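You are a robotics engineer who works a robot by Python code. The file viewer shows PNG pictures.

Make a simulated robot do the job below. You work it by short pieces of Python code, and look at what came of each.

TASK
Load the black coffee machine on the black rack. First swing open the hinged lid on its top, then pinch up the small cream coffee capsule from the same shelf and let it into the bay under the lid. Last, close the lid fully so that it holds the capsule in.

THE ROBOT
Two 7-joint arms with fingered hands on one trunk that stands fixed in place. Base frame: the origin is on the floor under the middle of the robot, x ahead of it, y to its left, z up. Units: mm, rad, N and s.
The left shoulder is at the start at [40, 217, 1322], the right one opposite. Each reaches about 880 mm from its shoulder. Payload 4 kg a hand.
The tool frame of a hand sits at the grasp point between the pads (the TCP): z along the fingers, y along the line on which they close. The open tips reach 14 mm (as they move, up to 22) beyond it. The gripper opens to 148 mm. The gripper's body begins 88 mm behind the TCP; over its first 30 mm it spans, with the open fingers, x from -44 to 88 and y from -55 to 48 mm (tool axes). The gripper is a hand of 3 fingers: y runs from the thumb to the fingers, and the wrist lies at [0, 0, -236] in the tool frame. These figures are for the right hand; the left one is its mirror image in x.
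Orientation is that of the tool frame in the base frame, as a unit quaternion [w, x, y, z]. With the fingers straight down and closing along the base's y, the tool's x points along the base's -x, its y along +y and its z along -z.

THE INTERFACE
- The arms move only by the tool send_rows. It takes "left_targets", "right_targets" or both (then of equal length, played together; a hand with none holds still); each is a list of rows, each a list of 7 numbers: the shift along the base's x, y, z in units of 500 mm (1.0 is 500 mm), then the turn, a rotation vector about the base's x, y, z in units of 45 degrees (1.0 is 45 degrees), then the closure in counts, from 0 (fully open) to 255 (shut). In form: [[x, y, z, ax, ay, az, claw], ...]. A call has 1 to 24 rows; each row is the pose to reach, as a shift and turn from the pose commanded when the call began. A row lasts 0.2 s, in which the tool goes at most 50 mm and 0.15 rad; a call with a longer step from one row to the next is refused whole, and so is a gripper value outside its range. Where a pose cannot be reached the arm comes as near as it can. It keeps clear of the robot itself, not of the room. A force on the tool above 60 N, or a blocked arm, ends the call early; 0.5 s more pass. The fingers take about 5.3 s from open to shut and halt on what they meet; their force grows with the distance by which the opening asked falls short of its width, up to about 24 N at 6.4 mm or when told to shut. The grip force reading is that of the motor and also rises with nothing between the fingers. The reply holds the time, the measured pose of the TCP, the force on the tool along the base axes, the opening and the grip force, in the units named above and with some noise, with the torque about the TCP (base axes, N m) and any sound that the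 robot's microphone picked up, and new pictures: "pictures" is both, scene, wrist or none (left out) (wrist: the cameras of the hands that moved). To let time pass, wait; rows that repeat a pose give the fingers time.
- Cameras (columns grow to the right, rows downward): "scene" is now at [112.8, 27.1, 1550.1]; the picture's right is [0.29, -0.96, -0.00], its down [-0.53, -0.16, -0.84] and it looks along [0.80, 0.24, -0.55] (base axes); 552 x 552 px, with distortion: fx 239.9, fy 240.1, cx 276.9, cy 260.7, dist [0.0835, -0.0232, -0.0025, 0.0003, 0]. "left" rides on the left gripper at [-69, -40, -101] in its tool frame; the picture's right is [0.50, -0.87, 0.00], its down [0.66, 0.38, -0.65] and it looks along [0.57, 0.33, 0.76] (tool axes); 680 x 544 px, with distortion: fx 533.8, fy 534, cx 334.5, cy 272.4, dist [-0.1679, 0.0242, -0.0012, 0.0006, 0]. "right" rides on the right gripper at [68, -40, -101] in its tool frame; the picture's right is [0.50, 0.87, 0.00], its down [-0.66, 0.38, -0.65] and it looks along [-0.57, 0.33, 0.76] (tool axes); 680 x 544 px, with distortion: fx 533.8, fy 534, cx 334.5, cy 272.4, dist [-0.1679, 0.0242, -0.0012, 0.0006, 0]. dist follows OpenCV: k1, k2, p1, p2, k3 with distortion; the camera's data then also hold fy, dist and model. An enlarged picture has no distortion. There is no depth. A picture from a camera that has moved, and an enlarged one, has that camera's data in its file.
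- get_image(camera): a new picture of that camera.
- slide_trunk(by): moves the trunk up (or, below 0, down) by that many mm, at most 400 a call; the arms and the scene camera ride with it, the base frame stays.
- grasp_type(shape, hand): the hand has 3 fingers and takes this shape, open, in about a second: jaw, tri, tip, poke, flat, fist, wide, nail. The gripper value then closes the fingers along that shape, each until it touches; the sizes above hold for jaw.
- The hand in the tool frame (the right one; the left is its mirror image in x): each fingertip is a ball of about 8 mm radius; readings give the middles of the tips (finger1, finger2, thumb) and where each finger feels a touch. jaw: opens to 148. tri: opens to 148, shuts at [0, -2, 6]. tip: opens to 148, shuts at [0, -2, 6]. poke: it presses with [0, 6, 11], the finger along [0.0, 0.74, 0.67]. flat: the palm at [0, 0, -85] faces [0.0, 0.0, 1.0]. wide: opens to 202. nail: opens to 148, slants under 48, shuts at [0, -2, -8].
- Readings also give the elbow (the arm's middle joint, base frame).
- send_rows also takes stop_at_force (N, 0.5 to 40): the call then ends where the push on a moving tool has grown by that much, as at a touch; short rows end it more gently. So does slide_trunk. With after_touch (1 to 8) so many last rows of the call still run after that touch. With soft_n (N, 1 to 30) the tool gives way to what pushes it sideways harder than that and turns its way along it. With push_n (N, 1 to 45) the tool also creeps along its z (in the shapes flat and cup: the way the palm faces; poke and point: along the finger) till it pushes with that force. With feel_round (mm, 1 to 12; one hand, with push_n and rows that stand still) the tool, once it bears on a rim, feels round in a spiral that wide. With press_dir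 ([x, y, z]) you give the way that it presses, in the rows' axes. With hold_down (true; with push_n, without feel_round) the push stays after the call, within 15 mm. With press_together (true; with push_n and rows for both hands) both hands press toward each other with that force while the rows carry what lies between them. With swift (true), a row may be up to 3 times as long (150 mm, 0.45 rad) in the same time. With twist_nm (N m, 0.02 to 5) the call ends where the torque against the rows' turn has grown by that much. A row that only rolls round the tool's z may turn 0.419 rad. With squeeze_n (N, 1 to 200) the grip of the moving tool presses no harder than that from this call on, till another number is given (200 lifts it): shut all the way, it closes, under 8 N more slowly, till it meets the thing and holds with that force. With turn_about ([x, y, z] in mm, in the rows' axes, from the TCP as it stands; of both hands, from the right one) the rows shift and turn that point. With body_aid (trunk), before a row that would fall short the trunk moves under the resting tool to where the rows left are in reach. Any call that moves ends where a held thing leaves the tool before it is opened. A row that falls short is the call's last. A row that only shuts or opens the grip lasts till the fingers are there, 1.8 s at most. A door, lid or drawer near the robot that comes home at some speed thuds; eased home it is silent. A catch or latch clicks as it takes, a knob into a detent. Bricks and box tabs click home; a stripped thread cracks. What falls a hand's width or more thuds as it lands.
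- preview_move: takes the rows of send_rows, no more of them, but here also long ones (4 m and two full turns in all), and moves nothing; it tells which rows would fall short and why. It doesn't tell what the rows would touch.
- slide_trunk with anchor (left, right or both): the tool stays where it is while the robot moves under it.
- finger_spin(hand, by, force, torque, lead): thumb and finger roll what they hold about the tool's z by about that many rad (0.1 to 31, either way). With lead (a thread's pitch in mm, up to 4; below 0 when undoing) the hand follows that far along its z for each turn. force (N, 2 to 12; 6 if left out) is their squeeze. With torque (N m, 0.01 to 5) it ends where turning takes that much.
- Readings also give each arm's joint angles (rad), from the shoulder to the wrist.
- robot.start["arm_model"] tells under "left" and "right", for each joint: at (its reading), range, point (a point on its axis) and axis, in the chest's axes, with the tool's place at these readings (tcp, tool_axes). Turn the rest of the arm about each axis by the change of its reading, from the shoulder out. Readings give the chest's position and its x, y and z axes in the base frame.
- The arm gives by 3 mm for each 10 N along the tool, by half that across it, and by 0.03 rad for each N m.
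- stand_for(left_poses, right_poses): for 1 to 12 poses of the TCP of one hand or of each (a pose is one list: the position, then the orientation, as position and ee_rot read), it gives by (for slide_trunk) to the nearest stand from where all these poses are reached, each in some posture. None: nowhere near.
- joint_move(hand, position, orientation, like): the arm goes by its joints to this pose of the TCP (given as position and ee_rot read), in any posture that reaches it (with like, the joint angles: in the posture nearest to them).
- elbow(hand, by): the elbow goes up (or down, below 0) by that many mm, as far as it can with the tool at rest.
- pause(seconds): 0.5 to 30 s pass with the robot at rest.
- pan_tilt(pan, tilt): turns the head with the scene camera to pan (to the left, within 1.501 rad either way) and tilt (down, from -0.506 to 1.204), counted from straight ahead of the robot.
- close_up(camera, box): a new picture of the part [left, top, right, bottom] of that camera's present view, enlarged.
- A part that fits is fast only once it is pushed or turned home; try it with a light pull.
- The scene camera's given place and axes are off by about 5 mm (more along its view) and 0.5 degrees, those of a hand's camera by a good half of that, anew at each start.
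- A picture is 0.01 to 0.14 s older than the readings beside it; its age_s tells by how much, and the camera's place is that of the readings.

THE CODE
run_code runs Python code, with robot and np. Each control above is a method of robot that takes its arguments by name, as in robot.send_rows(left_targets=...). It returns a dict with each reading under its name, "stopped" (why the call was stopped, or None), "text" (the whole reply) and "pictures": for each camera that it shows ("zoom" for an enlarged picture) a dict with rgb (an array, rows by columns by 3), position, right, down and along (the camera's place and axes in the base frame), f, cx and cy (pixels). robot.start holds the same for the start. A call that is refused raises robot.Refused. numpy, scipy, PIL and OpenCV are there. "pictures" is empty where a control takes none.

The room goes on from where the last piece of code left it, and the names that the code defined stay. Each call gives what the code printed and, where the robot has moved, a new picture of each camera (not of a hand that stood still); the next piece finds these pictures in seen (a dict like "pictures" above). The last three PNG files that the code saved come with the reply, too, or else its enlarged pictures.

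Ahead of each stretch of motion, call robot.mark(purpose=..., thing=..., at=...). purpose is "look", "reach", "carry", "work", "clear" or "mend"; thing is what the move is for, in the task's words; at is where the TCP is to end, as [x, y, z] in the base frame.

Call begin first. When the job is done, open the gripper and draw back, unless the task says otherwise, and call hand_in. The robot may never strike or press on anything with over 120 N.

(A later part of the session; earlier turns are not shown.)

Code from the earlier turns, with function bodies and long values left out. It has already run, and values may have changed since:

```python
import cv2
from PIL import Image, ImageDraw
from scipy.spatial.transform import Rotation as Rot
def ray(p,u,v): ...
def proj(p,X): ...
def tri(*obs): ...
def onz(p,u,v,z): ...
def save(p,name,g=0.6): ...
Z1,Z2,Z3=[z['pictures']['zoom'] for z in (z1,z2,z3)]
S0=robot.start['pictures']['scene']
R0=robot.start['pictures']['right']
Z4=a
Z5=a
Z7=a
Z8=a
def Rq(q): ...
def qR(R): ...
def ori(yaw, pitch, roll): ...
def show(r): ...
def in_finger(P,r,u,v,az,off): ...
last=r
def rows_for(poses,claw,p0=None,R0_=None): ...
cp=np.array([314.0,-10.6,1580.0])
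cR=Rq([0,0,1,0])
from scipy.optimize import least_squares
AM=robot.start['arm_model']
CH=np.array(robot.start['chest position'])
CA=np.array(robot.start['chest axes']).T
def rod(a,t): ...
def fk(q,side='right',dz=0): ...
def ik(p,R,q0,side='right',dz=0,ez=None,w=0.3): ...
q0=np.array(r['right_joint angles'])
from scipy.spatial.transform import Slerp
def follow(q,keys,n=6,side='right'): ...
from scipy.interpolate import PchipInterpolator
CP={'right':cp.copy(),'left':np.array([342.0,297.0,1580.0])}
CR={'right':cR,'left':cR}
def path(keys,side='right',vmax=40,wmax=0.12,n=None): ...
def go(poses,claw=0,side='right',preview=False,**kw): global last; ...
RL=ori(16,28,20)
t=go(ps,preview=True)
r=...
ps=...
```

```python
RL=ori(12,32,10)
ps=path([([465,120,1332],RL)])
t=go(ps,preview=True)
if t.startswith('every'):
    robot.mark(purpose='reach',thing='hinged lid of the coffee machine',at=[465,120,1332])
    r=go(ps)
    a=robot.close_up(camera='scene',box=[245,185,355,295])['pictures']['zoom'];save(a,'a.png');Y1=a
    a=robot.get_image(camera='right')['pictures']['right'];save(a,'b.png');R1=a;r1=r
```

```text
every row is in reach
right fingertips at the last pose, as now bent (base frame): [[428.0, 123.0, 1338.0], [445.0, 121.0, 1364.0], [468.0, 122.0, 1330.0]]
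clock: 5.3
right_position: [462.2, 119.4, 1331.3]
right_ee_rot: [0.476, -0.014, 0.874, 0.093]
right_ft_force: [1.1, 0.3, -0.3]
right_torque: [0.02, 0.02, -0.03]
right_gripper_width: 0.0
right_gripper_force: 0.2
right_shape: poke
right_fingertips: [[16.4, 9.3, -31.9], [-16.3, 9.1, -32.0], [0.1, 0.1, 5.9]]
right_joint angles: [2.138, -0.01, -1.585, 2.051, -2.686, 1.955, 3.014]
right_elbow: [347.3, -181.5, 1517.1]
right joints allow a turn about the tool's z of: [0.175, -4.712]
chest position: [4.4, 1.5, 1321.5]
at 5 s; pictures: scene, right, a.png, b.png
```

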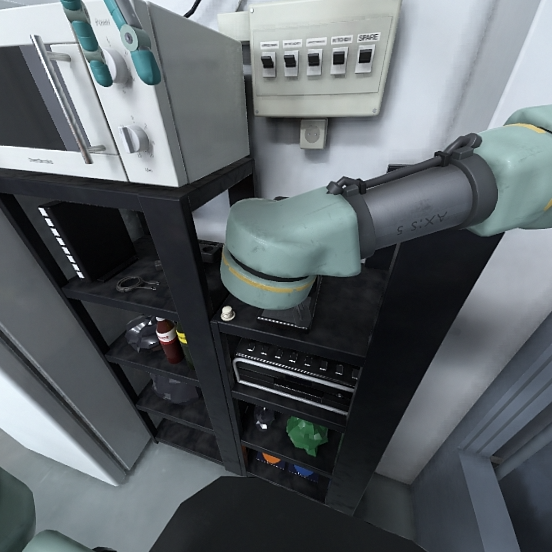

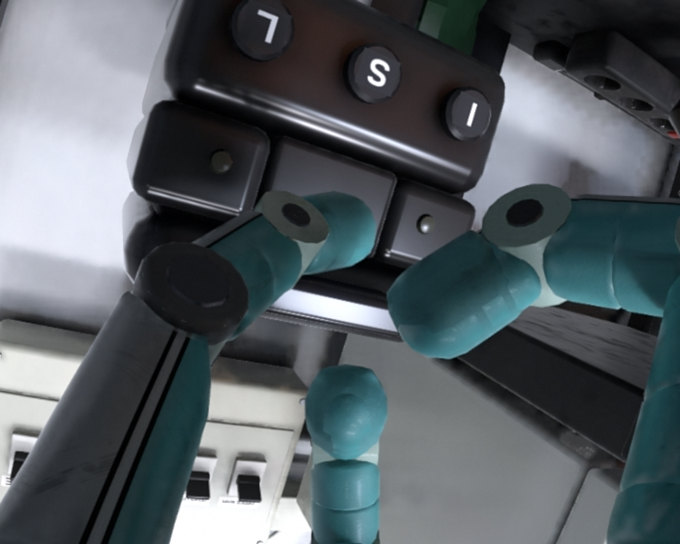

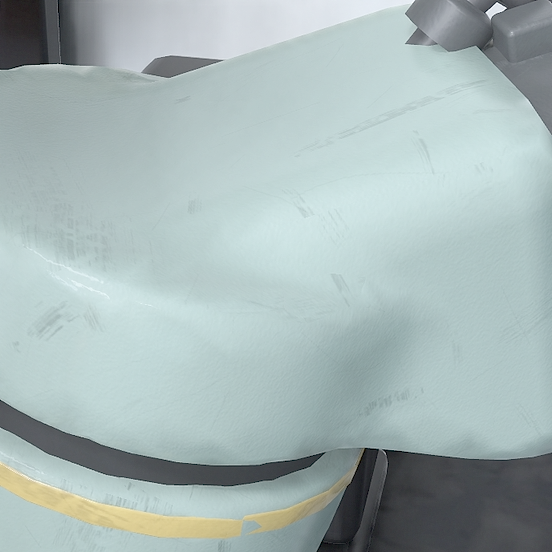

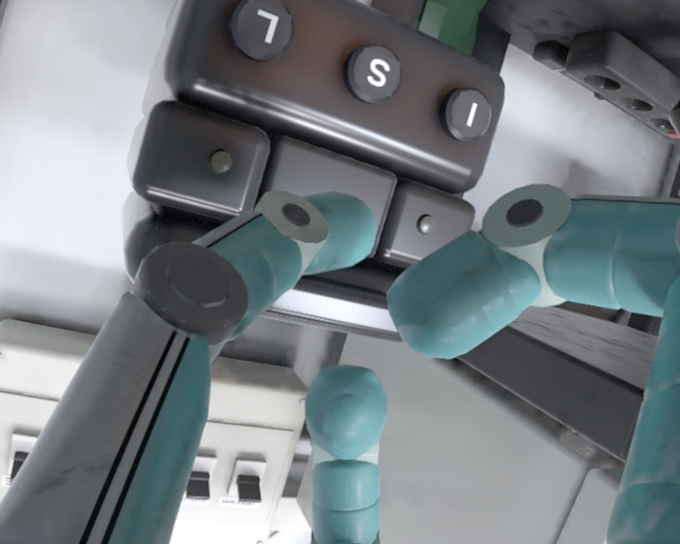

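```python
print(R1['position'])
for n,a,b in [('I',(472,115),(519,159)),('S',(378,72),(443,123)),('L',(268,26),(364,87)),('led',(221,161),(354,162))]:
    print(n,tri((R1,*a),(Z2,*b)))
def onx(p,u,v,x):
    o,d=ray(p,u,v);return o+d*(x-o[0])/d[0]
for x in (490,495,500):
    print(x,[onx(R1,*q,x) for q in [(330,328),(330,318),(330,296),(340,280)]],[onx(Z5,*q,x) for q in [(252,173),(260,208),(508,314)]])
print(proj(R1,np.array(r1['right_position'])+Rq(r1['right_ee_rot']).apply(r1['right_fingertips'])))
a=robot.close_up(camera='right',box=[220,170,460,380])['pictures']['zoom'];save(a,'a.png',0.5);Y1=a
```

```text
[ 345.6   68.1 1322.1]
I (array([ 515.471,  182.009, 1275.213]), [0.5, 0.5])
S (array([ 515.291,  140.691, 1274.912]), [0.1, 0.1])
L (array([ 515.486,  100.436, 1274.781]), [0.0, 0.0])
led (array([ 521.08 ,   99.292, 1319.485]), [0.0, 0.0])
490 [array([ 490.   ,  139.419, 1358.99 ]), array([ 490.   ,  138.408, 1355.887]), array([ 490.   ,  136.223, 1349.184]), array([ 490.   ,  137.857, 1343.703])] [array([ 490.   ,  105.932, 1360.711]), array([ 490.   ,  107.352, 1369.228]), array([ 490.   ,  161.009, 1369.192])]
495 [array([ 495.   ,  141.889, 1360.267]), array([ 495.   ,  140.843, 1357.057]), array([ 495.   ,  138.582, 1350.122]), array([ 495.   ,  140.273, 1344.451])] [array([ 495.   ,  109.134, 1354.115]), array([ 495.   ,  110.583, 1362.806]), array([ 495.   ,  165.338, 1362.769])]
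500 [array([ 500.   ,  144.358, 1361.545]), array([ 500.   ,  143.277, 1358.227]), array([ 500.   ,  140.941, 1351.06 ]), array([ 500.   ,  142.688, 1345.199])] [array([ 500.   ,  112.335, 1347.519]), array([ 500.   ,  113.813, 1356.384]), array([ 500.   ,  169.667, 1356.347])]
[[419.51  308.877]
 [329.858 400.51 ]
 [332.248 228.185]]
at 5 s; pictures: a.png
```

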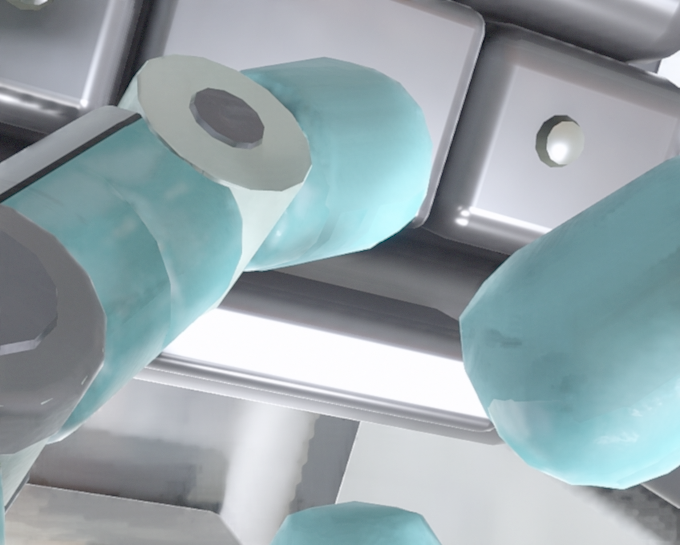

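```python
TIP=np.array([0,1,6.0])
def tcp_for(ball,R): return np.array(ball,float)-R.apply(TIP)
H=np.array([658,142,1345.])
def arc(th,rad,n,y=142,H_=None):
    h=H if H_ is None else H_
    t=np.radians(th);u=np.array([-np.cos(t),0,np.sin(t)]);m=np.array([np.sin(t),0,np.cos(t)])
    p=h+rad*u+n*m;p[1]=y;return p
e=tcp_for([508,142,1331],RL)
robot.mark(purpose='reach',thing='hinged lid of the coffee machine',at=e.tolist())
r=go(path([(e,RL)],vmax=15))
ps=[(tcp_for(arc(th,150-0.1*max(th,0),-8),RL),RL) for th in [-1,0,1,2,3.5,5,7,9,12,15,18,21,24,27,30]]
robot.mark(purpose='work',thing='hinged lid of the coffee machine',at=ps[-1][0].tolist())
if np.linalg.norm(r['right_ft_force'])<4:
    r=go(ps,stop_at_force=18)
```

```text
clock: 6.7
right_position: [502.1, 139.4, 1334.0]
right_ee_rot: [0.476, -0.014, 0.874, 0.093]
right_ft_force: [-0.1, -0.3, -0.3]
right_torque: [0.04, 0.0, 0.01]
right_gripper_width: 0.0
right_gripper_force: 0.0
right_shape: poke
right_fingertips: [[16.4, 9.3, -31.9], [-16.3, 9.1, -32.0], [0.1, 0.1, 5.9]]
right_joint angles: [2.089, -0.033, -1.599, 1.894, -2.693, 1.873, 2.936]
right_elbow: [358.2, -176.5, 1506.2]
right joints allow a turn about the tool's z of: [0.175, -4.538]
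chest position: [4.8, 1.7, 1321.5]
clock: 11.0
right_position: [520.2, 139.3, 1414.3]
right_ee_rot: [0.476, -0.014, 0.874, 0.093]
right_ft_force: [-0.7, 0.3, -1.6]
right_torque: [0.05, -0.06, -0.03]
right_gripper_width: 0.0
right_gripper_force: 0.0
right_shape: poke
right_fingertips: [[16.4, 9.3, -31.9], [-16.3, 9.1, -32.0], [0.1, 0.1, 5.9]]
right_touch: [-, -, [-8.5, -15.9, -9.6]]
right_joint angles: [2.175, -0.012, -1.497, 1.703, -2.56, 1.836, 2.733]
right_elbow: [338.1, -183.1, 1530.2]
right joints allow a turn about the tool's z of: [0.524, -6.109]
chest position: [4.7, 1.6, 1321.5]
at 11 s; pictures: scene, right
```

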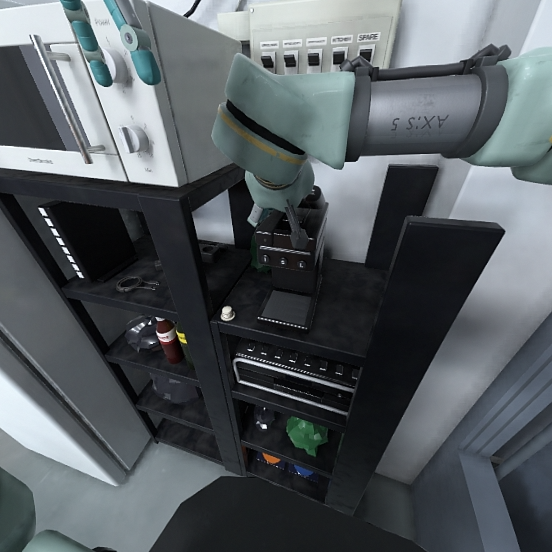

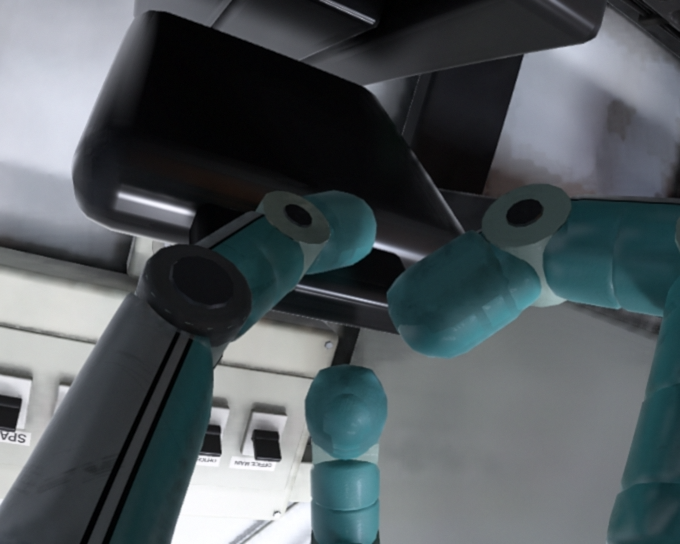

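```python
R2=seen['right']
def rbox(lo,hi,rad):
    lo=np.array(lo,float)+rad;hi=np.array(hi,float)-rad
    d=np.random.RandomState(0).randn(300,3);d/=np.linalg.norm(d,axis=1)[:,None]
    return np.concatenate([np.array([x,y,z])+rad*d for x in (lo[0],hi[0]) for y in (lo[1],hi[1]) for z in (lo[2],hi[2])])
def lidpts(th,h,xb=662,z0=1342,z1=1372):
    Rr=Rot.from_rotvec([0,np.radians(th),0])
    return [Rr.apply(b-h)+h for b in (rbox([521,79,z0],[xb,203,z1],13),rbox([499,111,1347],[530,171,1359],3))]
def overlay(P,sets,name,g=0.55):
    im=np.ascontiguousarray((255*(P['rgb']/255.)**g).astype(np.uint8))
    for s in sets:
        uv=proj(P,s).astype(np.float32);hull=cv2.convexHull(uv).astype(np.int32)
        cv2.polylines(im,[hull],True,(255,0,0),1)
    Image.fromarray(im).save(name)
overlay(Z2,lidpts(0,H),'a.png');overlay(R1,lidpts(0,H),'b.png');overlay(R2,lidpts(30,H),'c.png',0.4)
```

```text
at 11 s; pictures: a.png, b.png, c.png
```

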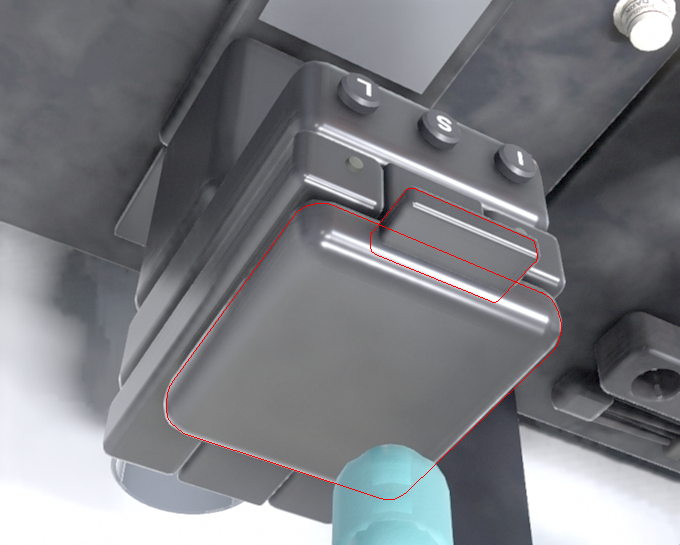

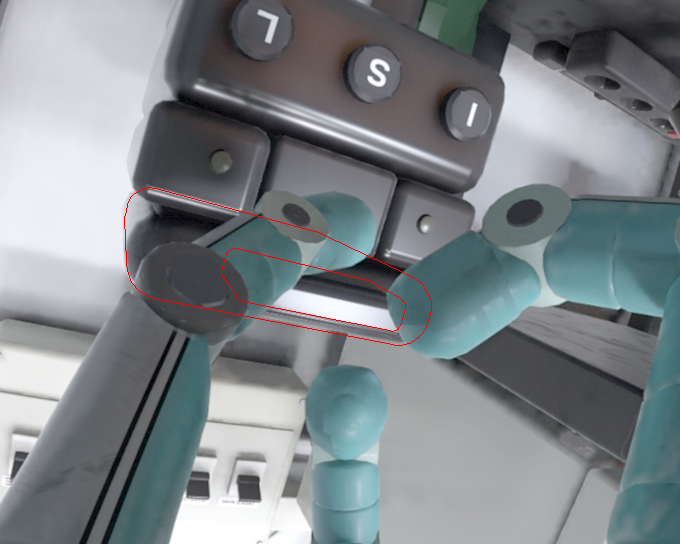

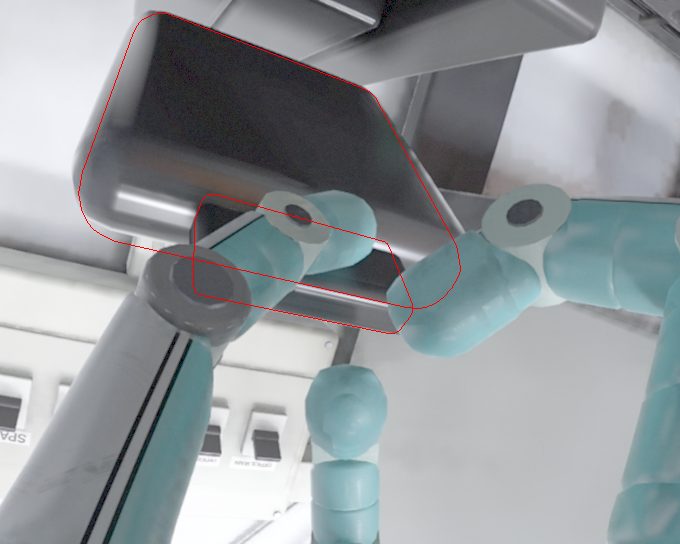

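```python
ps=[(tcp_for(arc(th,147,-8),RL),RL) for th in [32,36,41,47,53,59,65,71,76,80,83]]
ps2=[(tcp_for(arc(th,147,-8),RL),RL) for th in [85,87,89,91,93,95,97,99,100]]
t=go(ps+ps2,preview=True)
if t.startswith('every'):
    robot.mark(purpose='work',thing='hinged lid of the coffee machine',at=ps2[-1][0].tolist())
    r=go(ps,pictures='wrist');R3=r['pictures']['right']
    if np.linalg.norm(r['right_ft_force'])<5:
        r=go(ps2,stop_at_force=4)
    R4=robot.get_image(camera='right')['pictures']['right']
    overlay(R3,lidpts(83,H),'a.png');overlay(R4,lidpts(100,H),'b.png')
```

```text
every row is in reach
right fingertips at the last pose, as now bent (base frame): [[633.0, 143.0, 1500.0], [651.0, 142.0, 1527.0], [674.0, 140.0, 1492.0]]
clock: 13.8
right_position: [626.5, 139.8, 1493.4]
right_ee_rot: [0.476, -0.016, 0.874, 0.094]
right_ft_force: [-0.4, -0.5, 0.6]
right_torque: [-0.01, 0.01, -0.03]
right_gripper_width: 0.0
right_gripper_force: 0.1
right_shape: poke
right_fingertips: [[16.4, 9.3, -31.9], [-16.3, 9.1, -32.0], [0.1, 0.1, 5.9]]
right_touch: [-, -, [-5.7, 2.3, 15.5]]
right_joint angles: [2.164, -0.096, -1.445, 1.117, -2.435, 1.635, 2.332]
right_elbow: [336.3, -153.3, 1524.1]
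right joints allow a turn about the tool's z of: [0.873, -5.411]
chest position: [5.1, 1.2, 1318.5]
(resynced)
clock: 15.2
right_position: [639.0, 139.0, 1495.6]
right_ee_rot: [0.477, -0.015, 0.874, 0.093]
right_ft_force: [-1.3, -1.1, 1.7]
right_torque: [-0.01, -0.02, 0.02]
right_gripper_width: 0.0
right_gripper_force: 0.0
right_shape: poke
right_fingertips: [[16.4, 9.3, -31.9], [-17.0, 10.1, -32.1], [0.1, 0.1, 5.9]]
right_touch: [-, -, [-0.6, 2.0, 15.3]]
right_joint angles: [2.154, -0.113, -1.442, 1.056, -2.429, 1.609, 2.3]
right_elbow: [337.5, -146.8, 1524.3]
right joints allow a turn about the tool's z of: [0.873, -5.411]
chest position: [5.0, 0.7, 1318.5]
stopped in row 5 (right hand): the force on the tool changed by as much as was asked; the commanded pose now lies on the row's line, as far along as the tool got
at 15 s; pictures: scene, right, a.png, b.png
```

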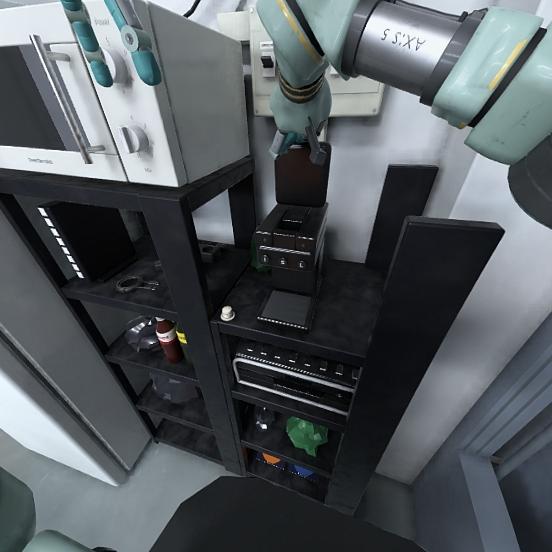

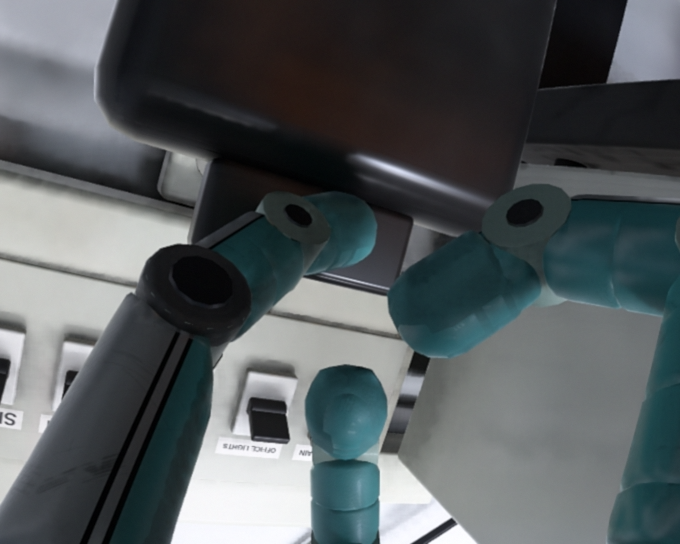

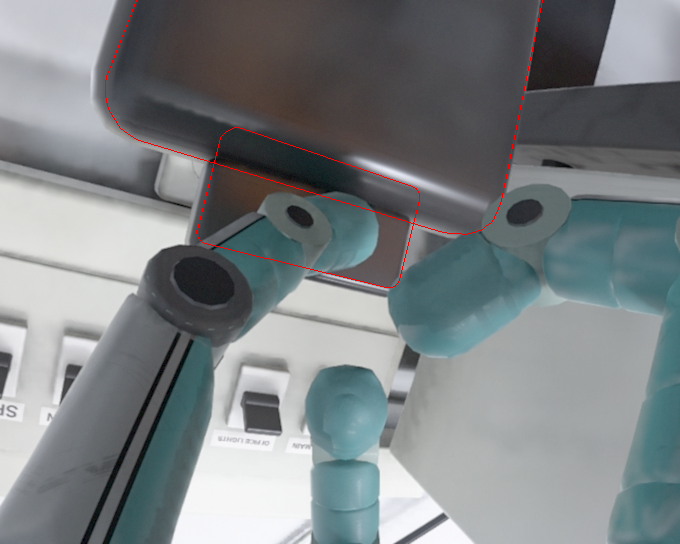

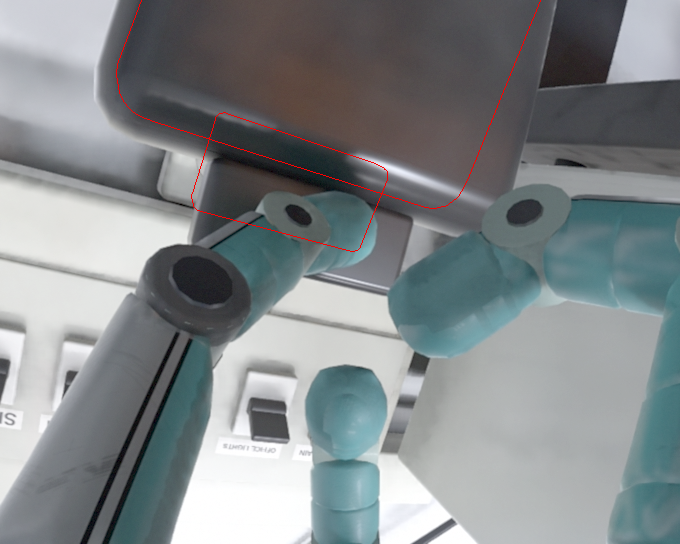

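```python
r=robot.pause(seconds=0.6);print('\n'.join(l for l in r['text'].split('\n') if not l.startswith('left')))
a=robot.close_up(camera='scene',box=[250,165,340,255])['pictures']['zoom'];save(a,'a.png',0.5);B1=a
a=robot.close_up(camera='scene',box=[230,110,370,250])['pictures']['zoom'];overlay(a,lidpts(88,H),'b.png');B2=a
overlay(R4,lidpts(87.5,H),'c.png')
```

```text
clock: 15.8
right_position: [638.8, 139.3, 1495.7]
right_ee_rot: [0.477, -0.015, 0.874, 0.093]
right_ft_force: [-0.2, -0.3, 1.2]
right_mean force: [-1.07, -0.35, 1.07]
right_torque: [0.01, -0.01, 0.01]
right_gripper_width: 0.0
right_gripper_force: 0.1
right_shape: poke
right_fingertips: [[16.4, 9.3, -31.9], [-17.0, 10.1, -32.1], [0.1, 0.1, 5.9]]
right_touch: [-, -, [0.8, 1.0, 15.2]]
right_joint angles: [2.154, -0.112, -1.442, 1.056, -2.429, 1.609, 2.3]
right_elbow: [337.5, -146.8, 1524.3]
trunk travel left (down, up): [-492.0, 14.0]
chest position: [4.8, 0.9, 1318.5]
chest axes: [[1.0, 0.0, -0.0036], [0.0, 1.0, -0.0008], [0.0036, 0.0008, 1.0]]
head pan, tilt: [0.291, 0.576]
at 16 s; pictures: scene, a.png, b.png, c.png
```

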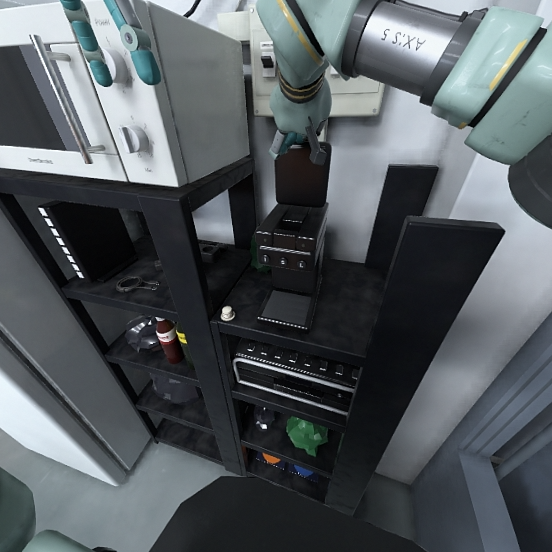

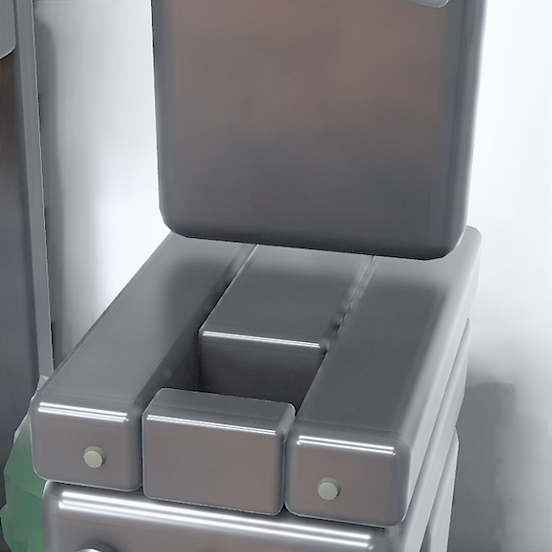

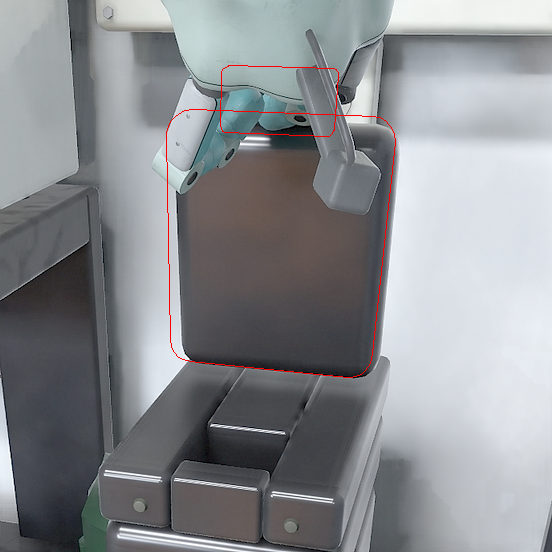

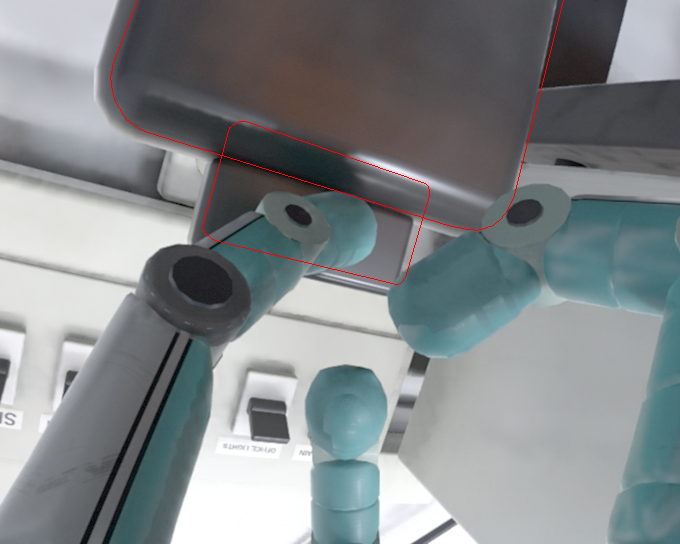

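```python
print(B1['position'],B1['along'])
print('before',onx(Z4,346,358,521),onx(Z4,98,323,521))
print('now',onx(B1,328,489,521),onx(B1,93,458,521))
print('hand',onx(R1,221,161,521),onx(R1,424,224,521))
for n,q in [('BL',(200,334)),('BR',(326,348)),('FL',(162,389)),('FR',(293,404)),('fFL',(145,416)),('fFR',(280,432))]:
    print(n,onz(B1,*q,1339))
```

```text
[ 113.7   27.6 1550.2] [ 0.801  0.24  -0.548]
before [ 521.      95.498 1316.998] [ 521.     174.446 1316.783]
now [ 521.      95.554 1317.37 ] [ 521.     174.599 1316.312]
hand [ 521.      99.309 1319.495] [ 521.     180.154 1319.571]
BL [ 578.429  154.062 1339.   ]
BR [ 579.43   109.354 1339.   ]
FL [ 532.486  154.14  1339.   ]
FR [ 533.992  110.857 1339.   ]
fFL [ 512.387  153.675 1339.   ]
fFR [ 513.915  110.496 1339.   ]
at 16 s; pictures: none, as the robot has not moved
```

```python
# small bundle adjustment: correct scene camera (6) and right hand camera mount (6)
obs=[[(Z1,220,272),(Z2,519,159),(R1,472,115)],[(Z1,286,283),(Z2,443,123),(R1,378,72)],[(Z1,355,294),(Z2,364,87),(R1,268,26)],
 [(Z4,346,358),(Z5,140,125),(R1,221,161)],[(Z4,98,323),(R1,424,224)],[(Z1,80,456),(Z3,355,305)],
 [(Z1,207,481),(R0,399,183)],[(Z1,365,517),(R0,321,143)],[(Z1,391,412),(R0,283,207)],[(Z1,251,386),(R0,356,242)],[(Z7,186,317),(Z3,543,212)],[(Z7,228,320),(Z3,475,180)]]
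def corr(p,x):
    B=np.stack([p['right'],p['down'],p['along']],1);B2=B@Rot.from_rotvec(x[3:]).as_matrix()
    q=dict(p);q['position']=p['position']+B@x[:3];q['right'],q['down'],q['along']=B2.T;return q
def issc(p):return abs(p['position'][0]-113)<5
def cc(p,x):return corr(p,x[:6] if issc(p) else x[6:])
def res(x):
    e=list(x[:3]/[4,4,8])+list(x[3:6]/0.008)+list(x[6:9]/[2,2,4])+list(x[9:]/0.004)
    for o in obs:
        oo=[(cc(p,x),u,v) for p,u,v in o];X,_=tri(*oo)
        for k in oo:
            c,d=ray(*k);e+=list(np.cross(X-c,d)/0.5)
    return e
XC=least_squares(res,np.zeros(12),x_scale=[1,1,1,.002,.002,.002]*2).x;print(XC)
for o in obs:print(tri(*[(cc(p,XC),u,v) for p,u,v in o]))
print('rim',tri((cc(Z7,XC),292,281),(cc(Z3,XC),338,246)),'top',tri((cc(Z7,XC),286,241),(cc(Z3,XC),355,305)))
print('upper corner',tri((cc(S0,XC),181,197),(cc(Z8,XC),423,421)))
for n,q in [('BL',(200,334)),('BR',(326,348)),('FL',(162,389)),('FR',(293,404))]:
    print(n,onz(cc(B1,XC),*q,1337))
a=robot.close_up(camera='scene',box=[220,0,400,180])['pictures']['zoom'];save(a,'a.png',0.8)
def tilt(T,A,spin):
    a=np.radians(A);return Rot.from_rotvec(np.radians(T)*np.array([np.sin(a),-np.cos(a),0]))*Rot.from_rotvec([0,0,np.radians(spin)])*cR
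RG=tilt(16,45,22);print(RG.as_matrix())
ql=np.array(r['left_joint angles'])
keys=[('a',[400,280,1400],RG),('b',[470,278,1200],RG),('cap',[508,287,1105],RG),('up',[480,270,1380],RG),('bay',[563,140,1360],Rot.from_rotvec([0,0,-0.8])*RG)]
follow(ql,keys,side='left')
go([(k[1],k[2]) for k in keys[:4]],side='left',preview=True)
```

```text
[ -1.923  -1.254 -12.578   0.002  -0.007   0.006  -0.471  -0.397   2.135  -0.      0.001  -0.002]
(array([ 514.63 ,  180.626, 1276.085]), [0.2, 0.1, 0.3])
(array([ 514.555,  140.041, 1275.749]), [0.2, 0.1, 0.1])
(array([ 514.68 ,  100.029, 1275.687]), [0.2, 0.0, 0.2])
(array([ 520.806,   99.455, 1319.614]), [0.1, 0.2, 0.0])
(array([ 522.148,  180.465, 1319.379]), [0.4, 0.4])
(array([ 510.9  ,  292.634, 1100.625]), [0.2, 0.2])
(array([ 507.491,  193.766, 1107.483]), [0.1, 0.1])
(array([ 510.214,   83.822, 1103.249]), [0.1, 0.1])
(array([ 611.797,   84.694, 1108.119]), [0.2, 0.2])
(array([ 614.99 ,  196.424, 1105.057]), [0.3, 0.3])
(array([ 481.767,  329.349, 1072.998]), [0.2, 0.2])
(array([ 480.776,  307.386, 1078.627]), [0.1, 0.1])
rim (array([ 510.942,  292.89 , 1076.401]), [0.2, 0.2]) top (array([ 510.772,  292.308, 1100.8  ]), [0.0, 0.0])
upper corner (array([ 472.791,  323.264, 1412.01 ]), [0.1, 0.1])
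BL [ 591.797  162.729 1337.   ]
BR [ 592.082  115.573 1337.   ]
FL [ 543.554  162.702 1337.   ]
FR [ 544.478  117.042 1337.   ]
[[-0.902 -0.385  0.195]
 [-0.349  0.916  0.195]
 [-0.254  0.108 -0.961]]
   a [ 2.362 -0.401  1.649  1.553  0.062  2.351  3.002] 78.9 [ 287.  102. 1568.]
   b [ 2.526 -0.401  2.566  2.315  1.6    0.675  3.002] 88.4 [ 259.   89. 1587.]
   cap [ 2.238 -0.401  2.566  2.15   1.784  0.647  3.002] 58.8 [ 325.   89. 1514.]
   up [ 1.93  -0.401  1.121  1.387  0.077  2.862  2.686] 110.4 [ 361.   99. 1456.]
   bay [ 2.001 -0.401  1.375  0.741  0.343  2.862  2.65 ] 70.1 [ 354.  101. 1472.]
left hand would fall short: row 1, 2, 3, 4 (row 1: the arm would meet the robot's body; short by 178.0 mm and 0.436 rad; another posture of the arm reaches the last pose; with body_aid the robot looks for a place from which the rows are in reach)
left fingertips at the last pose, as now bent (base frame): [[527.0, 333.0, 1397.0], [399.0, 284.0, 1361.0], [511.0, 196.0, 1366.0]]
at 16 s; pictures: scene, a.png
```

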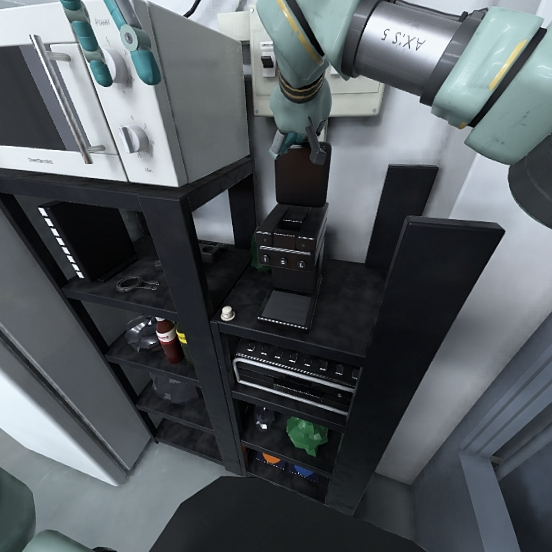

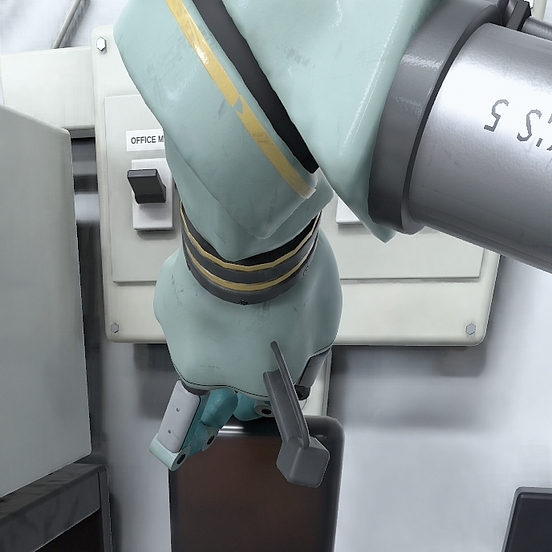

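```python
for spin in (-40,-70,-98,-120,140):
    RG=tilt(17,45,spin);print('spin',spin)
    keys=[('a',[430,290,1400],RG),('b',[475,280,1200],RG),('cap',[511,292,1100],RG),('up',[480,270,1380],RG),('bay',[567,140,1360],RG)]
    follow(ql,keys,side='left',n=8)
    go([(k[1],k[2]) for k in keys],side='left',preview=True)
```

```text
spin -40
   a [ 2.887 -0.401  2.535  1.772  0.075  1.317  3.002] 5.1 [ 151.   90. 1647.]
   b [ 2.499 -0.401  2.566  1.99   0.713  0.797  2.854] 16.5 [ 266.   89. 1581.]
   cap [ 2.222 -0.401  2.566  1.916  1.047  0.62   2.751] 15.3 [ 328.   89. 1509.]
   up [ 2.744 -0.401  2.518  1.64   0.149  1.354  3.002] 12.8 [ 196.   90. 1629.]
   bay [ 2.258 -0.401  2.286  0.706 -0.049  2.207  3.002] 51.1 [ 320.   95. 1525.]
left hand would fall short: row 1, 2, 3, 4, 5 (row 1: the arm would meet the robot's body; short by 156.0 mm and 0.593 rad; no clear posture reaches the last pose from here; it does with the tool turned by [0.052, -0.506, -0.105] rad about the base axes; with body_aid the robot looks for a place from which the rows are in reach)
left fingertips at the last pose, as now bent (base frame): [[645.0, 125.0, 1369.0], [537.0, 217.0, 1365.0], [516.0, 81.0, 1331.0]]
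spin -70
   a [ 2.901 -0.396  2.566  1.778  0.053  1.293  2.528] 0.0 [ 147.   91. 1649.]
   b [ 2.499 -0.401  2.566  1.99   0.713  0.797  2.33 ] 16.5 [ 266.   89. 1581.]
   cap [ 2.222 -0.401  2.566  1.916  1.048  0.62   2.228] 15.3 [ 328.   89. 1509.]
   up [ 2.763 -0.401  2.566  1.648  0.109  1.313  2.574] 10.1 [ 191.   89. 1631.]
   bay [ 2.402 -0.401  2.566  0.935 -0.053  1.856  2.732] 36.6 [ 290.   89. 1558.]
left hand would fall short: row 1, 2, 3, 4, 5 (row 1: the arm would meet the robot's body; short by 61.0 mm and 0.384 rad; no clear posture reaches the last pose from here; it does with the tool turned by [0.471, -0.227, 0.052] rad about the base axes; with body_aid the robot looks for a place from which the rows are in reach)
left fingertips at the last pose, as now bent (base frame): [[629.0, 88.0, 1357.0], [578.0, 219.0, 1374.0], [491.0, 115.0, 1333.0]]
spin -98
   a [ 2.901 -0.396  2.566  1.778  0.053  1.293  2.039] 0.0 [ 147.   91. 1649.]
   b [ 2.499 -0.401  2.566  1.99   0.713  0.797  1.842] 16.4 [ 266.   89. 1581.]
   cap [ 2.222 -0.401  2.566  1.916  1.048  0.619  1.739] 15.3 [ 328.   89. 1509.]
   up [ 2.763 -0.401  2.566  1.648  0.109  1.312  2.085] 10.1 [ 191.   89. 1631.]
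   bay [ 2.402 -0.401  2.566  0.935 -0.053  1.856  2.243] 36.5 [ 290.   89. 1558.]
left hand would fall short: row 1, 2, 3, 4, 5 (row 1: the arm would meet the robot's body; short by 69.0 mm and 0.593 rad; no clear posture reaches the last pose from here; it does with the tool turned by [0.506, -0.087, 0.087] rad about the base axes; with body_aid the robot looks for a place from which the rows are in reach)
left fingertips at the last pose, as now bent (base frame): [[598.0, 66.0, 1346.0], [614.0, 203.0, 1379.0], [487.0, 154.0, 1340.0]]
spin -120
   a [ 2.901 -0.396  2.566  1.778  0.053  1.293  1.655] 0.0 [ 147.   91. 1649.]
   b [ 2.499 -0.401  2.566  1.99   0.713  0.797  1.458] 16.4 [ 266.   89. 1581.]
   cap [ 2.222 -0.401  2.566  1.916  1.048  0.619  1.355] 15.3 [ 328.   89. 1509.]
   up [ 2.763 -0.401  2.566  1.648  0.109  1.312  1.701] 10.1 [ 191.   89. 1631.]
   bay [ 2.402 -0.401  2.566  0.935 -0.053  1.856  1.859] 36.5 [ 290.   89. 1558.]
left hand would fall short: row 1, 2, 3, 4, 5 (row 1: the arm would meet the robot's body; short by 72.0 mm and 0.75 rad; no clear posture reaches the last pose from here; it does with the tool turned by [0.454, -0.262, 0.035] rad about the base axes; with body_aid the robot looks for a place from which the rows are in reach)
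left fingertips at the last pose, as now bent (base frame): [[568.0, 61.0, 1338.0], [635.0, 179.0, 1378.0], [496.0, 183.0, 1349.0]]
spin 140
   a [ 1.942 -0.355  0.79   2.513 -0.111  2.862  3.002] 201.2 [ 359.  110. 1468.]
   b [ 1.758 -0.256  1.556  2.513  0.497  2.862  3.002] 200.1 [ 395.  153. 1389.]
   cap [ 1.632 -0.178  2.088  2.513  1.1    2.862  3.002] 204.7 [ 405.  178. 1329.]
   up [ 1.952 -0.397  1.026  2.513  0.108  2.862  3.002] 229.8 [ 357.   99. 1465.]
   bay [ 2.123 -0.401  1.895  2.513  0.704  2.862  3.002] 306.2 [ 341.  100. 1496.]
left hand would fall short: row 1, 2, 3, 4, 5 (row 1: the arm would meet the robot's body; short by 180.0 mm and 2.199 rad; no clear posture reaches the last pose from here; it does with the tool turned by [0.052, -0.506, -0.105] rad about the base axes; with body_aid the robot looks for a place from which the rows are in reach)
left fingertips at the last pose, as now bent (base frame): [[487.0, 157.0, 1341.0], [595.0, 65.0, 1345.0], [616.0, 201.0, 1379.0]]
at 16 s; pictures: scene
```

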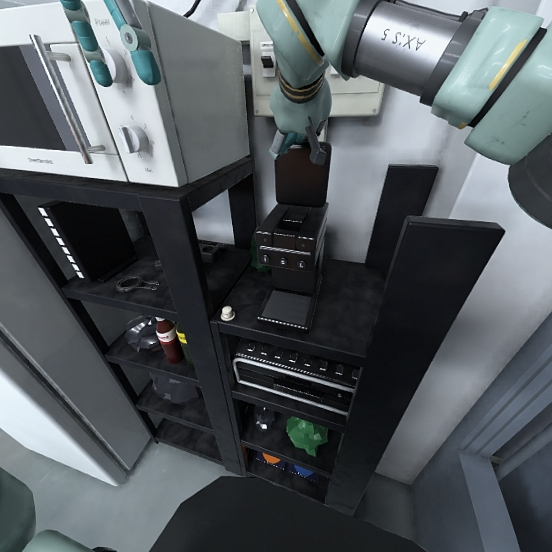

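```python
def ik_el(p,R,q0,side,q3):
    rg=np.array(AM[side]['range']).copy();M=R.as_matrix();rg[6]=[-6,6]
    def f(q):
        a,B,pts=fk(q,side)
        return [*(a-p),*(200*Rot.from_matrix(B@M.T).as_rotvec()),10*(q[2]-q3)]
    s=least_squares(f,q0,bounds=(rg[:,0],rg[:,1]),max_nfev=100)
    return s.x,round(np.linalg.norm(s.fun[:6]),1),fk(s.x,side)[2][3].round()
for spin in (-98,):
    RG=tilt(17,45,spin)
    for nm,p in [('a',[420,290,1400]),('cap',[511,292,1100]),('bay',[567,140,1360])]:
        for q3 in (1.2,1.6,2.0,2.4):
            print(spin,nm,*ik_el(np.array(p),RG,np.array([2.2,0.5,q3,1.5,0.5,1.5,2.0]),'left',q3))
for A in (0,-30):
    print('bay',A,*ik_el(np.array([567,140,1360]),tilt(17,A,-98+A-45),np.array([2.2,0.5,2,1.5,0.5,1.5,2.0]),'left',1.8))
print('right')
for T,A in [(17,45),(20,45),(20,55),(22,50),(25,45)]:
    RG=tilt(T,A,0)
    print(T,A,*ik_el(np.array([511,292,1100]),RG,np.array([1.6,-.3,-1.57,.95,-2.1,1.5,2.5]),'right',-1.57),'wrist',np.array([511,292,1100])+RG.apply([0,0,-236]))
```

```text
-98 a [ 1.939 -0.401  0.998  1.679 -0.04   2.862  0.255] 56.2 [ 358.   97. 1462.]
-98 a [ 2.924 -0.401  2.565  1.809  0.053  1.288  2.027] 0.7 [ 139.   89. 1651.]
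-98 a [ 2.925 -0.401  2.566  1.809  0.053  1.287  2.029] 0.6 [ 139.   89. 1651.]
-98 a [ 2.925 -0.401  2.566  1.809  0.053  1.287  2.029] 0.6 [ 139.   89. 1651.]
-98 cap [ 2.222 -0.401  2.566  1.916  1.048  0.619  1.739] 5.2 [ 328.   89. 1509.]
-98 cap [ 2.222 -0.401  2.566  1.916  1.048  0.619  1.739] 5.2 [ 328.   89. 1509.]
-98 cap [ 2.222 -0.401  2.566  1.916  1.048  0.619  1.739] 5.2 [ 328.   89. 1509.]
-98 cap [ 2.222 -0.401  2.566  1.916  1.048  0.619  1.739] 5.2 [ 328.   89. 1509.]
-98 bay [ 2.402 -0.401  2.566  0.935 -0.053  1.856  2.243] 36.5 [ 290.   89. 1558.]
-98 bay [ 2.402 -0.401  2.566  0.935 -0.053  1.856  2.243] 36.5 [ 290.   89. 1558.]
-98 bay [ 2.402 -0.401  2.566  0.935 -0.053  1.856  2.243] 36.5 [ 290.   89. 1558.]
-98 bay [ 2.402 -0.401  2.566  0.935 -0.053  1.856  2.243] 36.5 [ 290.   89. 1558.]
bay 0 [ 2.523 -0.401  2.566  1.239  0.296  1.598  1.356] 27.8 [ 260.   89. 1586.]
bay -30 [ 2.549 -0.401  2.566  1.333  0.407  1.579  0.768] 8.2 [ 253.   89. 1592.]
right
17 45 [ 1.569 -0.401 -1.571  0.951 -2.176  1.494  2.512] 17.2 [ 365.  -46. 1321.] wrist [ 462.21   243.21  1325.688]
20 45 [ 1.563 -0.401 -1.571  0.969 -2.207  1.474  2.546] 10.3 [ 365.  -46. 1319.] wrist [ 453.925  234.925 1321.767]
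20 55 [ 1.565 -0.401 -1.571  0.925 -2.124  1.445  2.505] 6.9 [ 365.  -46. 1320.] wrist [ 464.703  225.881 1321.767]
22 50 [ 1.56  -0.401 -1.571  0.958 -2.184  1.444  2.548] 3.6 [ 365.  -46. 1318.] wrist [ 454.173  224.276 1318.815]
25 45 [ 1.55  -0.397 -1.57   1.011 -2.272  1.443  2.612] 0.0 [ 366.  -48. 1315.] wrist [ 440.475  221.475 1313.889]
at 16 s; pictures: none, as the robot has not moved
```

```python
RG=tilt(23,47,17)
ps=path([(tcp_for(arc(72,147,-8),RL),RL),(tcp_for(arc(55,147,-8),RL),RL)],vmax=25)
go(ps+[([475,165,1390],Slerp([0,1],Rot.concatenate([RL,RG]))(0.3)),([450,215,1280],Slerp([0,1],Rot.concatenate([RL,RG]))(0.75)),([490,272,1165],RG),([511,292,1100],RG)],preview=True)
robot.mark(purpose='clear',thing='hinged lid of the coffee machine',at=ps[-1][0].tolist())
r=go(ps)
a=robot.close_up(camera='scene',box=[230,110,370,250])['pictures']['zoom'];overlay(cc(a,XC),lidpts(87,H),'b.png')
R5=robot.get_image(camera='right')['pictures']['right'];overlay(cc(R5,XC),lidpts(87,H),'c.png')
```

```text
every row is in reach
right fingertips at the last pose, as now bent (base frame): [[484.0, 287.0, 1126.0], [513.0, 296.0, 1137.0], [511.0, 294.0, 1095.0]]
clock: 17.4
right_position: [562.4, 140.2, 1464.3]
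right_ee_rot: [0.475, -0.015, 0.875, 0.092]
right_ft_force: [-0.3, -0.3, -0.2]
right_torque: [0.0, 0.0, 0.02]
right_gripper_width: 0.0
right_gripper_force: 0.0
right_shape: poke
right_fingertips: [[16.4, 9.3, -31.9], [-17.0, 10.1, -32.1], [0.1, 0.1, 5.9]]
right_joint angles: [2.192, -0.033, -1.463, 1.45, -2.489, 1.761, 2.538]
right_elbow: [334.8, -172.4, 1537.1]
right joints allow a turn about the tool's z of: [0.698, -5.76]
chest position: [4.9, 0.9, 1318.5]
at 17 s; pictures: scene, right, b.png, c.png
```

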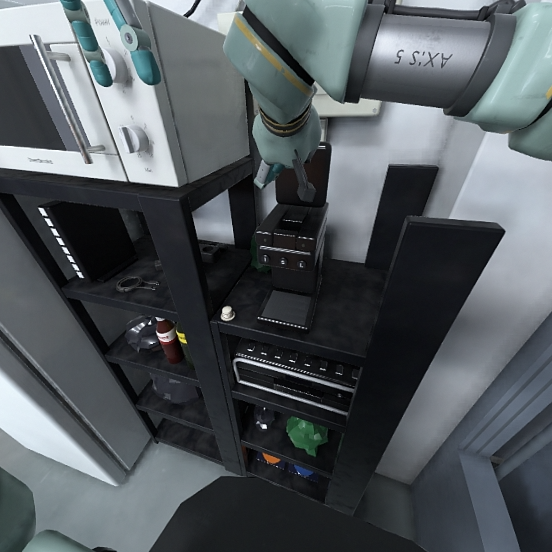

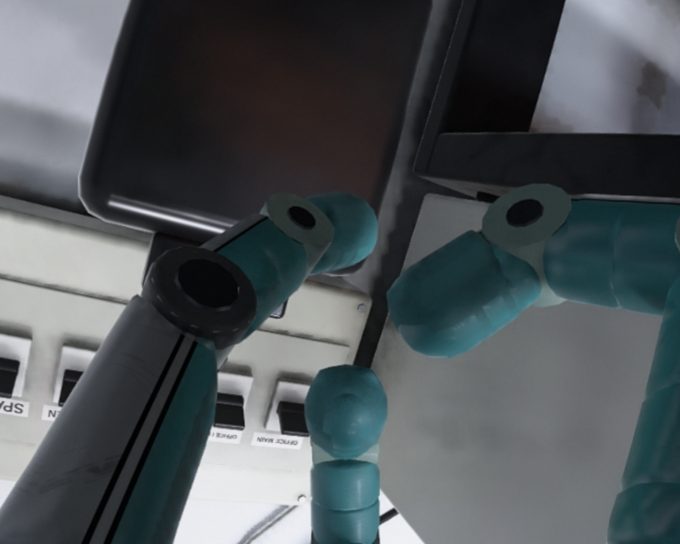

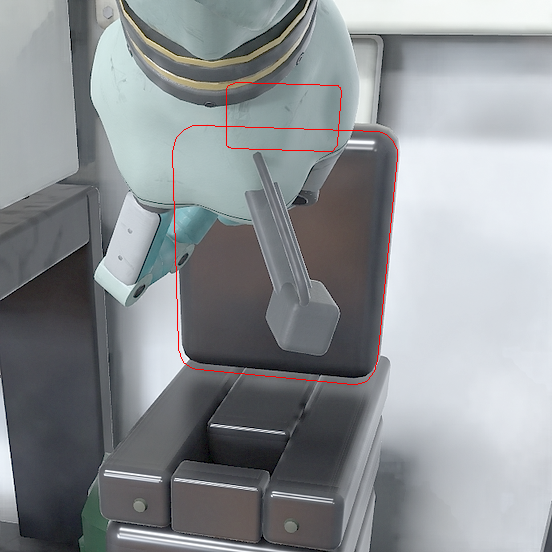

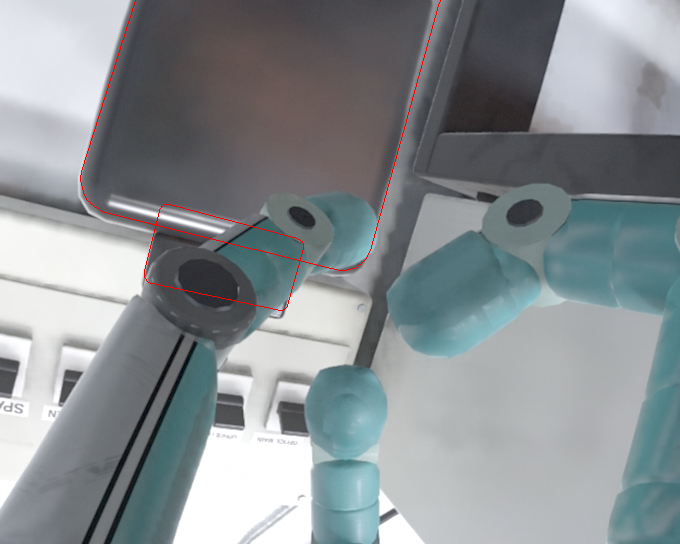

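```python
OBS={'head':([514,75,1255],[735,205,1339]),'tray':([490,75,1070],[735,205,1110]),'lpost':([474,324,0],[505,430,1412]),'rail+mw':([474,324,1370],[870,800,1750]),
     'rpost':([480,-165,0],[510,-58,1400]),'shelf':([478,-58,1040],[870,325,1078]),'lid':([648,77,1340],[685,203,1485]),'tab':([650,109,1480],[666,171,1506]),
     'lefthand':([262,206,1566],[432,350,1900])}
def dbox(p,b):return np.linalg.norm(np.maximum(0,np.maximum(np.array(b[0])-p,p-np.array(b[1]))))
def hand_sph(rho):
    s=[((0,0,-110),48,'body'),((0,0,-150),36,'neck'),((0,0,-190),45,'l6'),((0,0,-236),58,'wrist'),((72,-42,-108),22,'cam')]
    for n,a in (('f1',30),('f2',150),('th',-90)):
        c=np.array([np.cos(np.radians(a)),np.sin(np.radians(a))])
        s+=[((*(rho*c),6),9.5,n),((*((rho+5)*c),-17),11,n+'d'),((*((0.45*rho+33)*c),-45),13,n+'m')]
    return s
def clear(ps,rhos,skip=()):
    out={}
    for i,((p,R),rho) in enumerate(zip(ps,rhos)):
        for c,rad,n in hand_sph(rho):
            X=np.array(p)+R.apply(c)
            for k,b in OBS.items():
                if k in skip:continue
                d=dbox(X,b)-rad
                if k not in out or d<out[k][0]:out[k]=(round(d,1),n,i)
    return out
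sl=Slerp([0,1],Rot.concatenate([RL,RG]))
ps=path([([465,150,1400],sl(0.2)),([435,205,1280],sl(0.7)),([483,271,1160],RG)],n=18)
claw=np.linspace(9,160,len(ps));rhos=82-74*np.maximum(claw-15,0)/255
c=clear(ps,rhos);print(c)
print('grasp',clear([([509,290,1100],RG)],[35]))
t=go(ps,claw,preview=True)
if t.startswith('every') and min(v[0] for v in c.values())>10:
    robot.mark(purpose='reach',thing='cream coffee capsule',at=[483,271,1160])
    r=robot.grasp_type(shape='tip',hand='right');print(r['right_fingertips'])
    r=go(ps,claw)
```

```text
{'head': (np.float64(21.5), 'body', 17), 'tray': (np.float64(38.3), 'th', 17), 'lpost': (np.float64(15.4), 'f2', 17), 'rail+mw': (np.float64(73.9), 'wrist', 17), 'rpost': (np.float64(110.2), 'thd', 2), 'shelf': (np.float64(59.2), 'th', 17), 'lid': (np.float64(57.3), 'f2', 0), 'tab': (np.float64(50.5), 'f2', 0), 'lefthand': (np.float64(45.3), 'wrist', 8)}
grasp {'head': (np.float64(12.1), 'wrist', 0), 'tray': (np.float64(21.7), 'thm', 0), 'lpost': (np.float64(13.6), 'f2m', 0), 'rail+mw': (np.float64(59.7), 'wrist', 0), 'rpost': (np.float64(224.6), 'wrist', 0), 'shelf': (np.float64(0.1), 'th', 0), 'lid': (np.float64(146.1), 'wrist', 0), 'tab': (np.float64(207.9), 'wrist', 0), 'lefthand': (np.float64(191.2), 'wrist', 0)}
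every row is in reach
right fingertips at the last pose, as now bent (base frame): [[456.0, 266.0, 1186.0], [485.0, 275.0, 1197.0], [483.0, 273.0, 1155.0]]
[[69.9, 41.0, 6.1], [-69.9, 41.1, 6.3], [0.3, -77.7, 8.4]]
clock: 22.5
right_position: [483.5, 270.7, 1160.2]
right_ee_rot: [0.157, -0.146, 0.969, 0.122]
right_ft_force: [-0.7, -0.5, 0.7]
right_torque: [0.0, 0.0, -0.02]
right_gripper_width: 52.5
right_gripper_force: 0.1
right_shape: tip
right_fingertips: [[27.8, 15.8, 5.0], [-26.5, 16.5, 5.3], [0.3, -33.3, 5.0]]
right_joint angles: [1.663, -0.318, -1.492, 1.216, -2.255, 1.609, 2.354]
right_elbow: [377.3, -72.7, 1354.4]
right joints allow a turn about the tool's z of: [0.873, -5.411]
chest position: [5.2, 1.6, 1318.5]
at 22 s; pictures: scene, right
```

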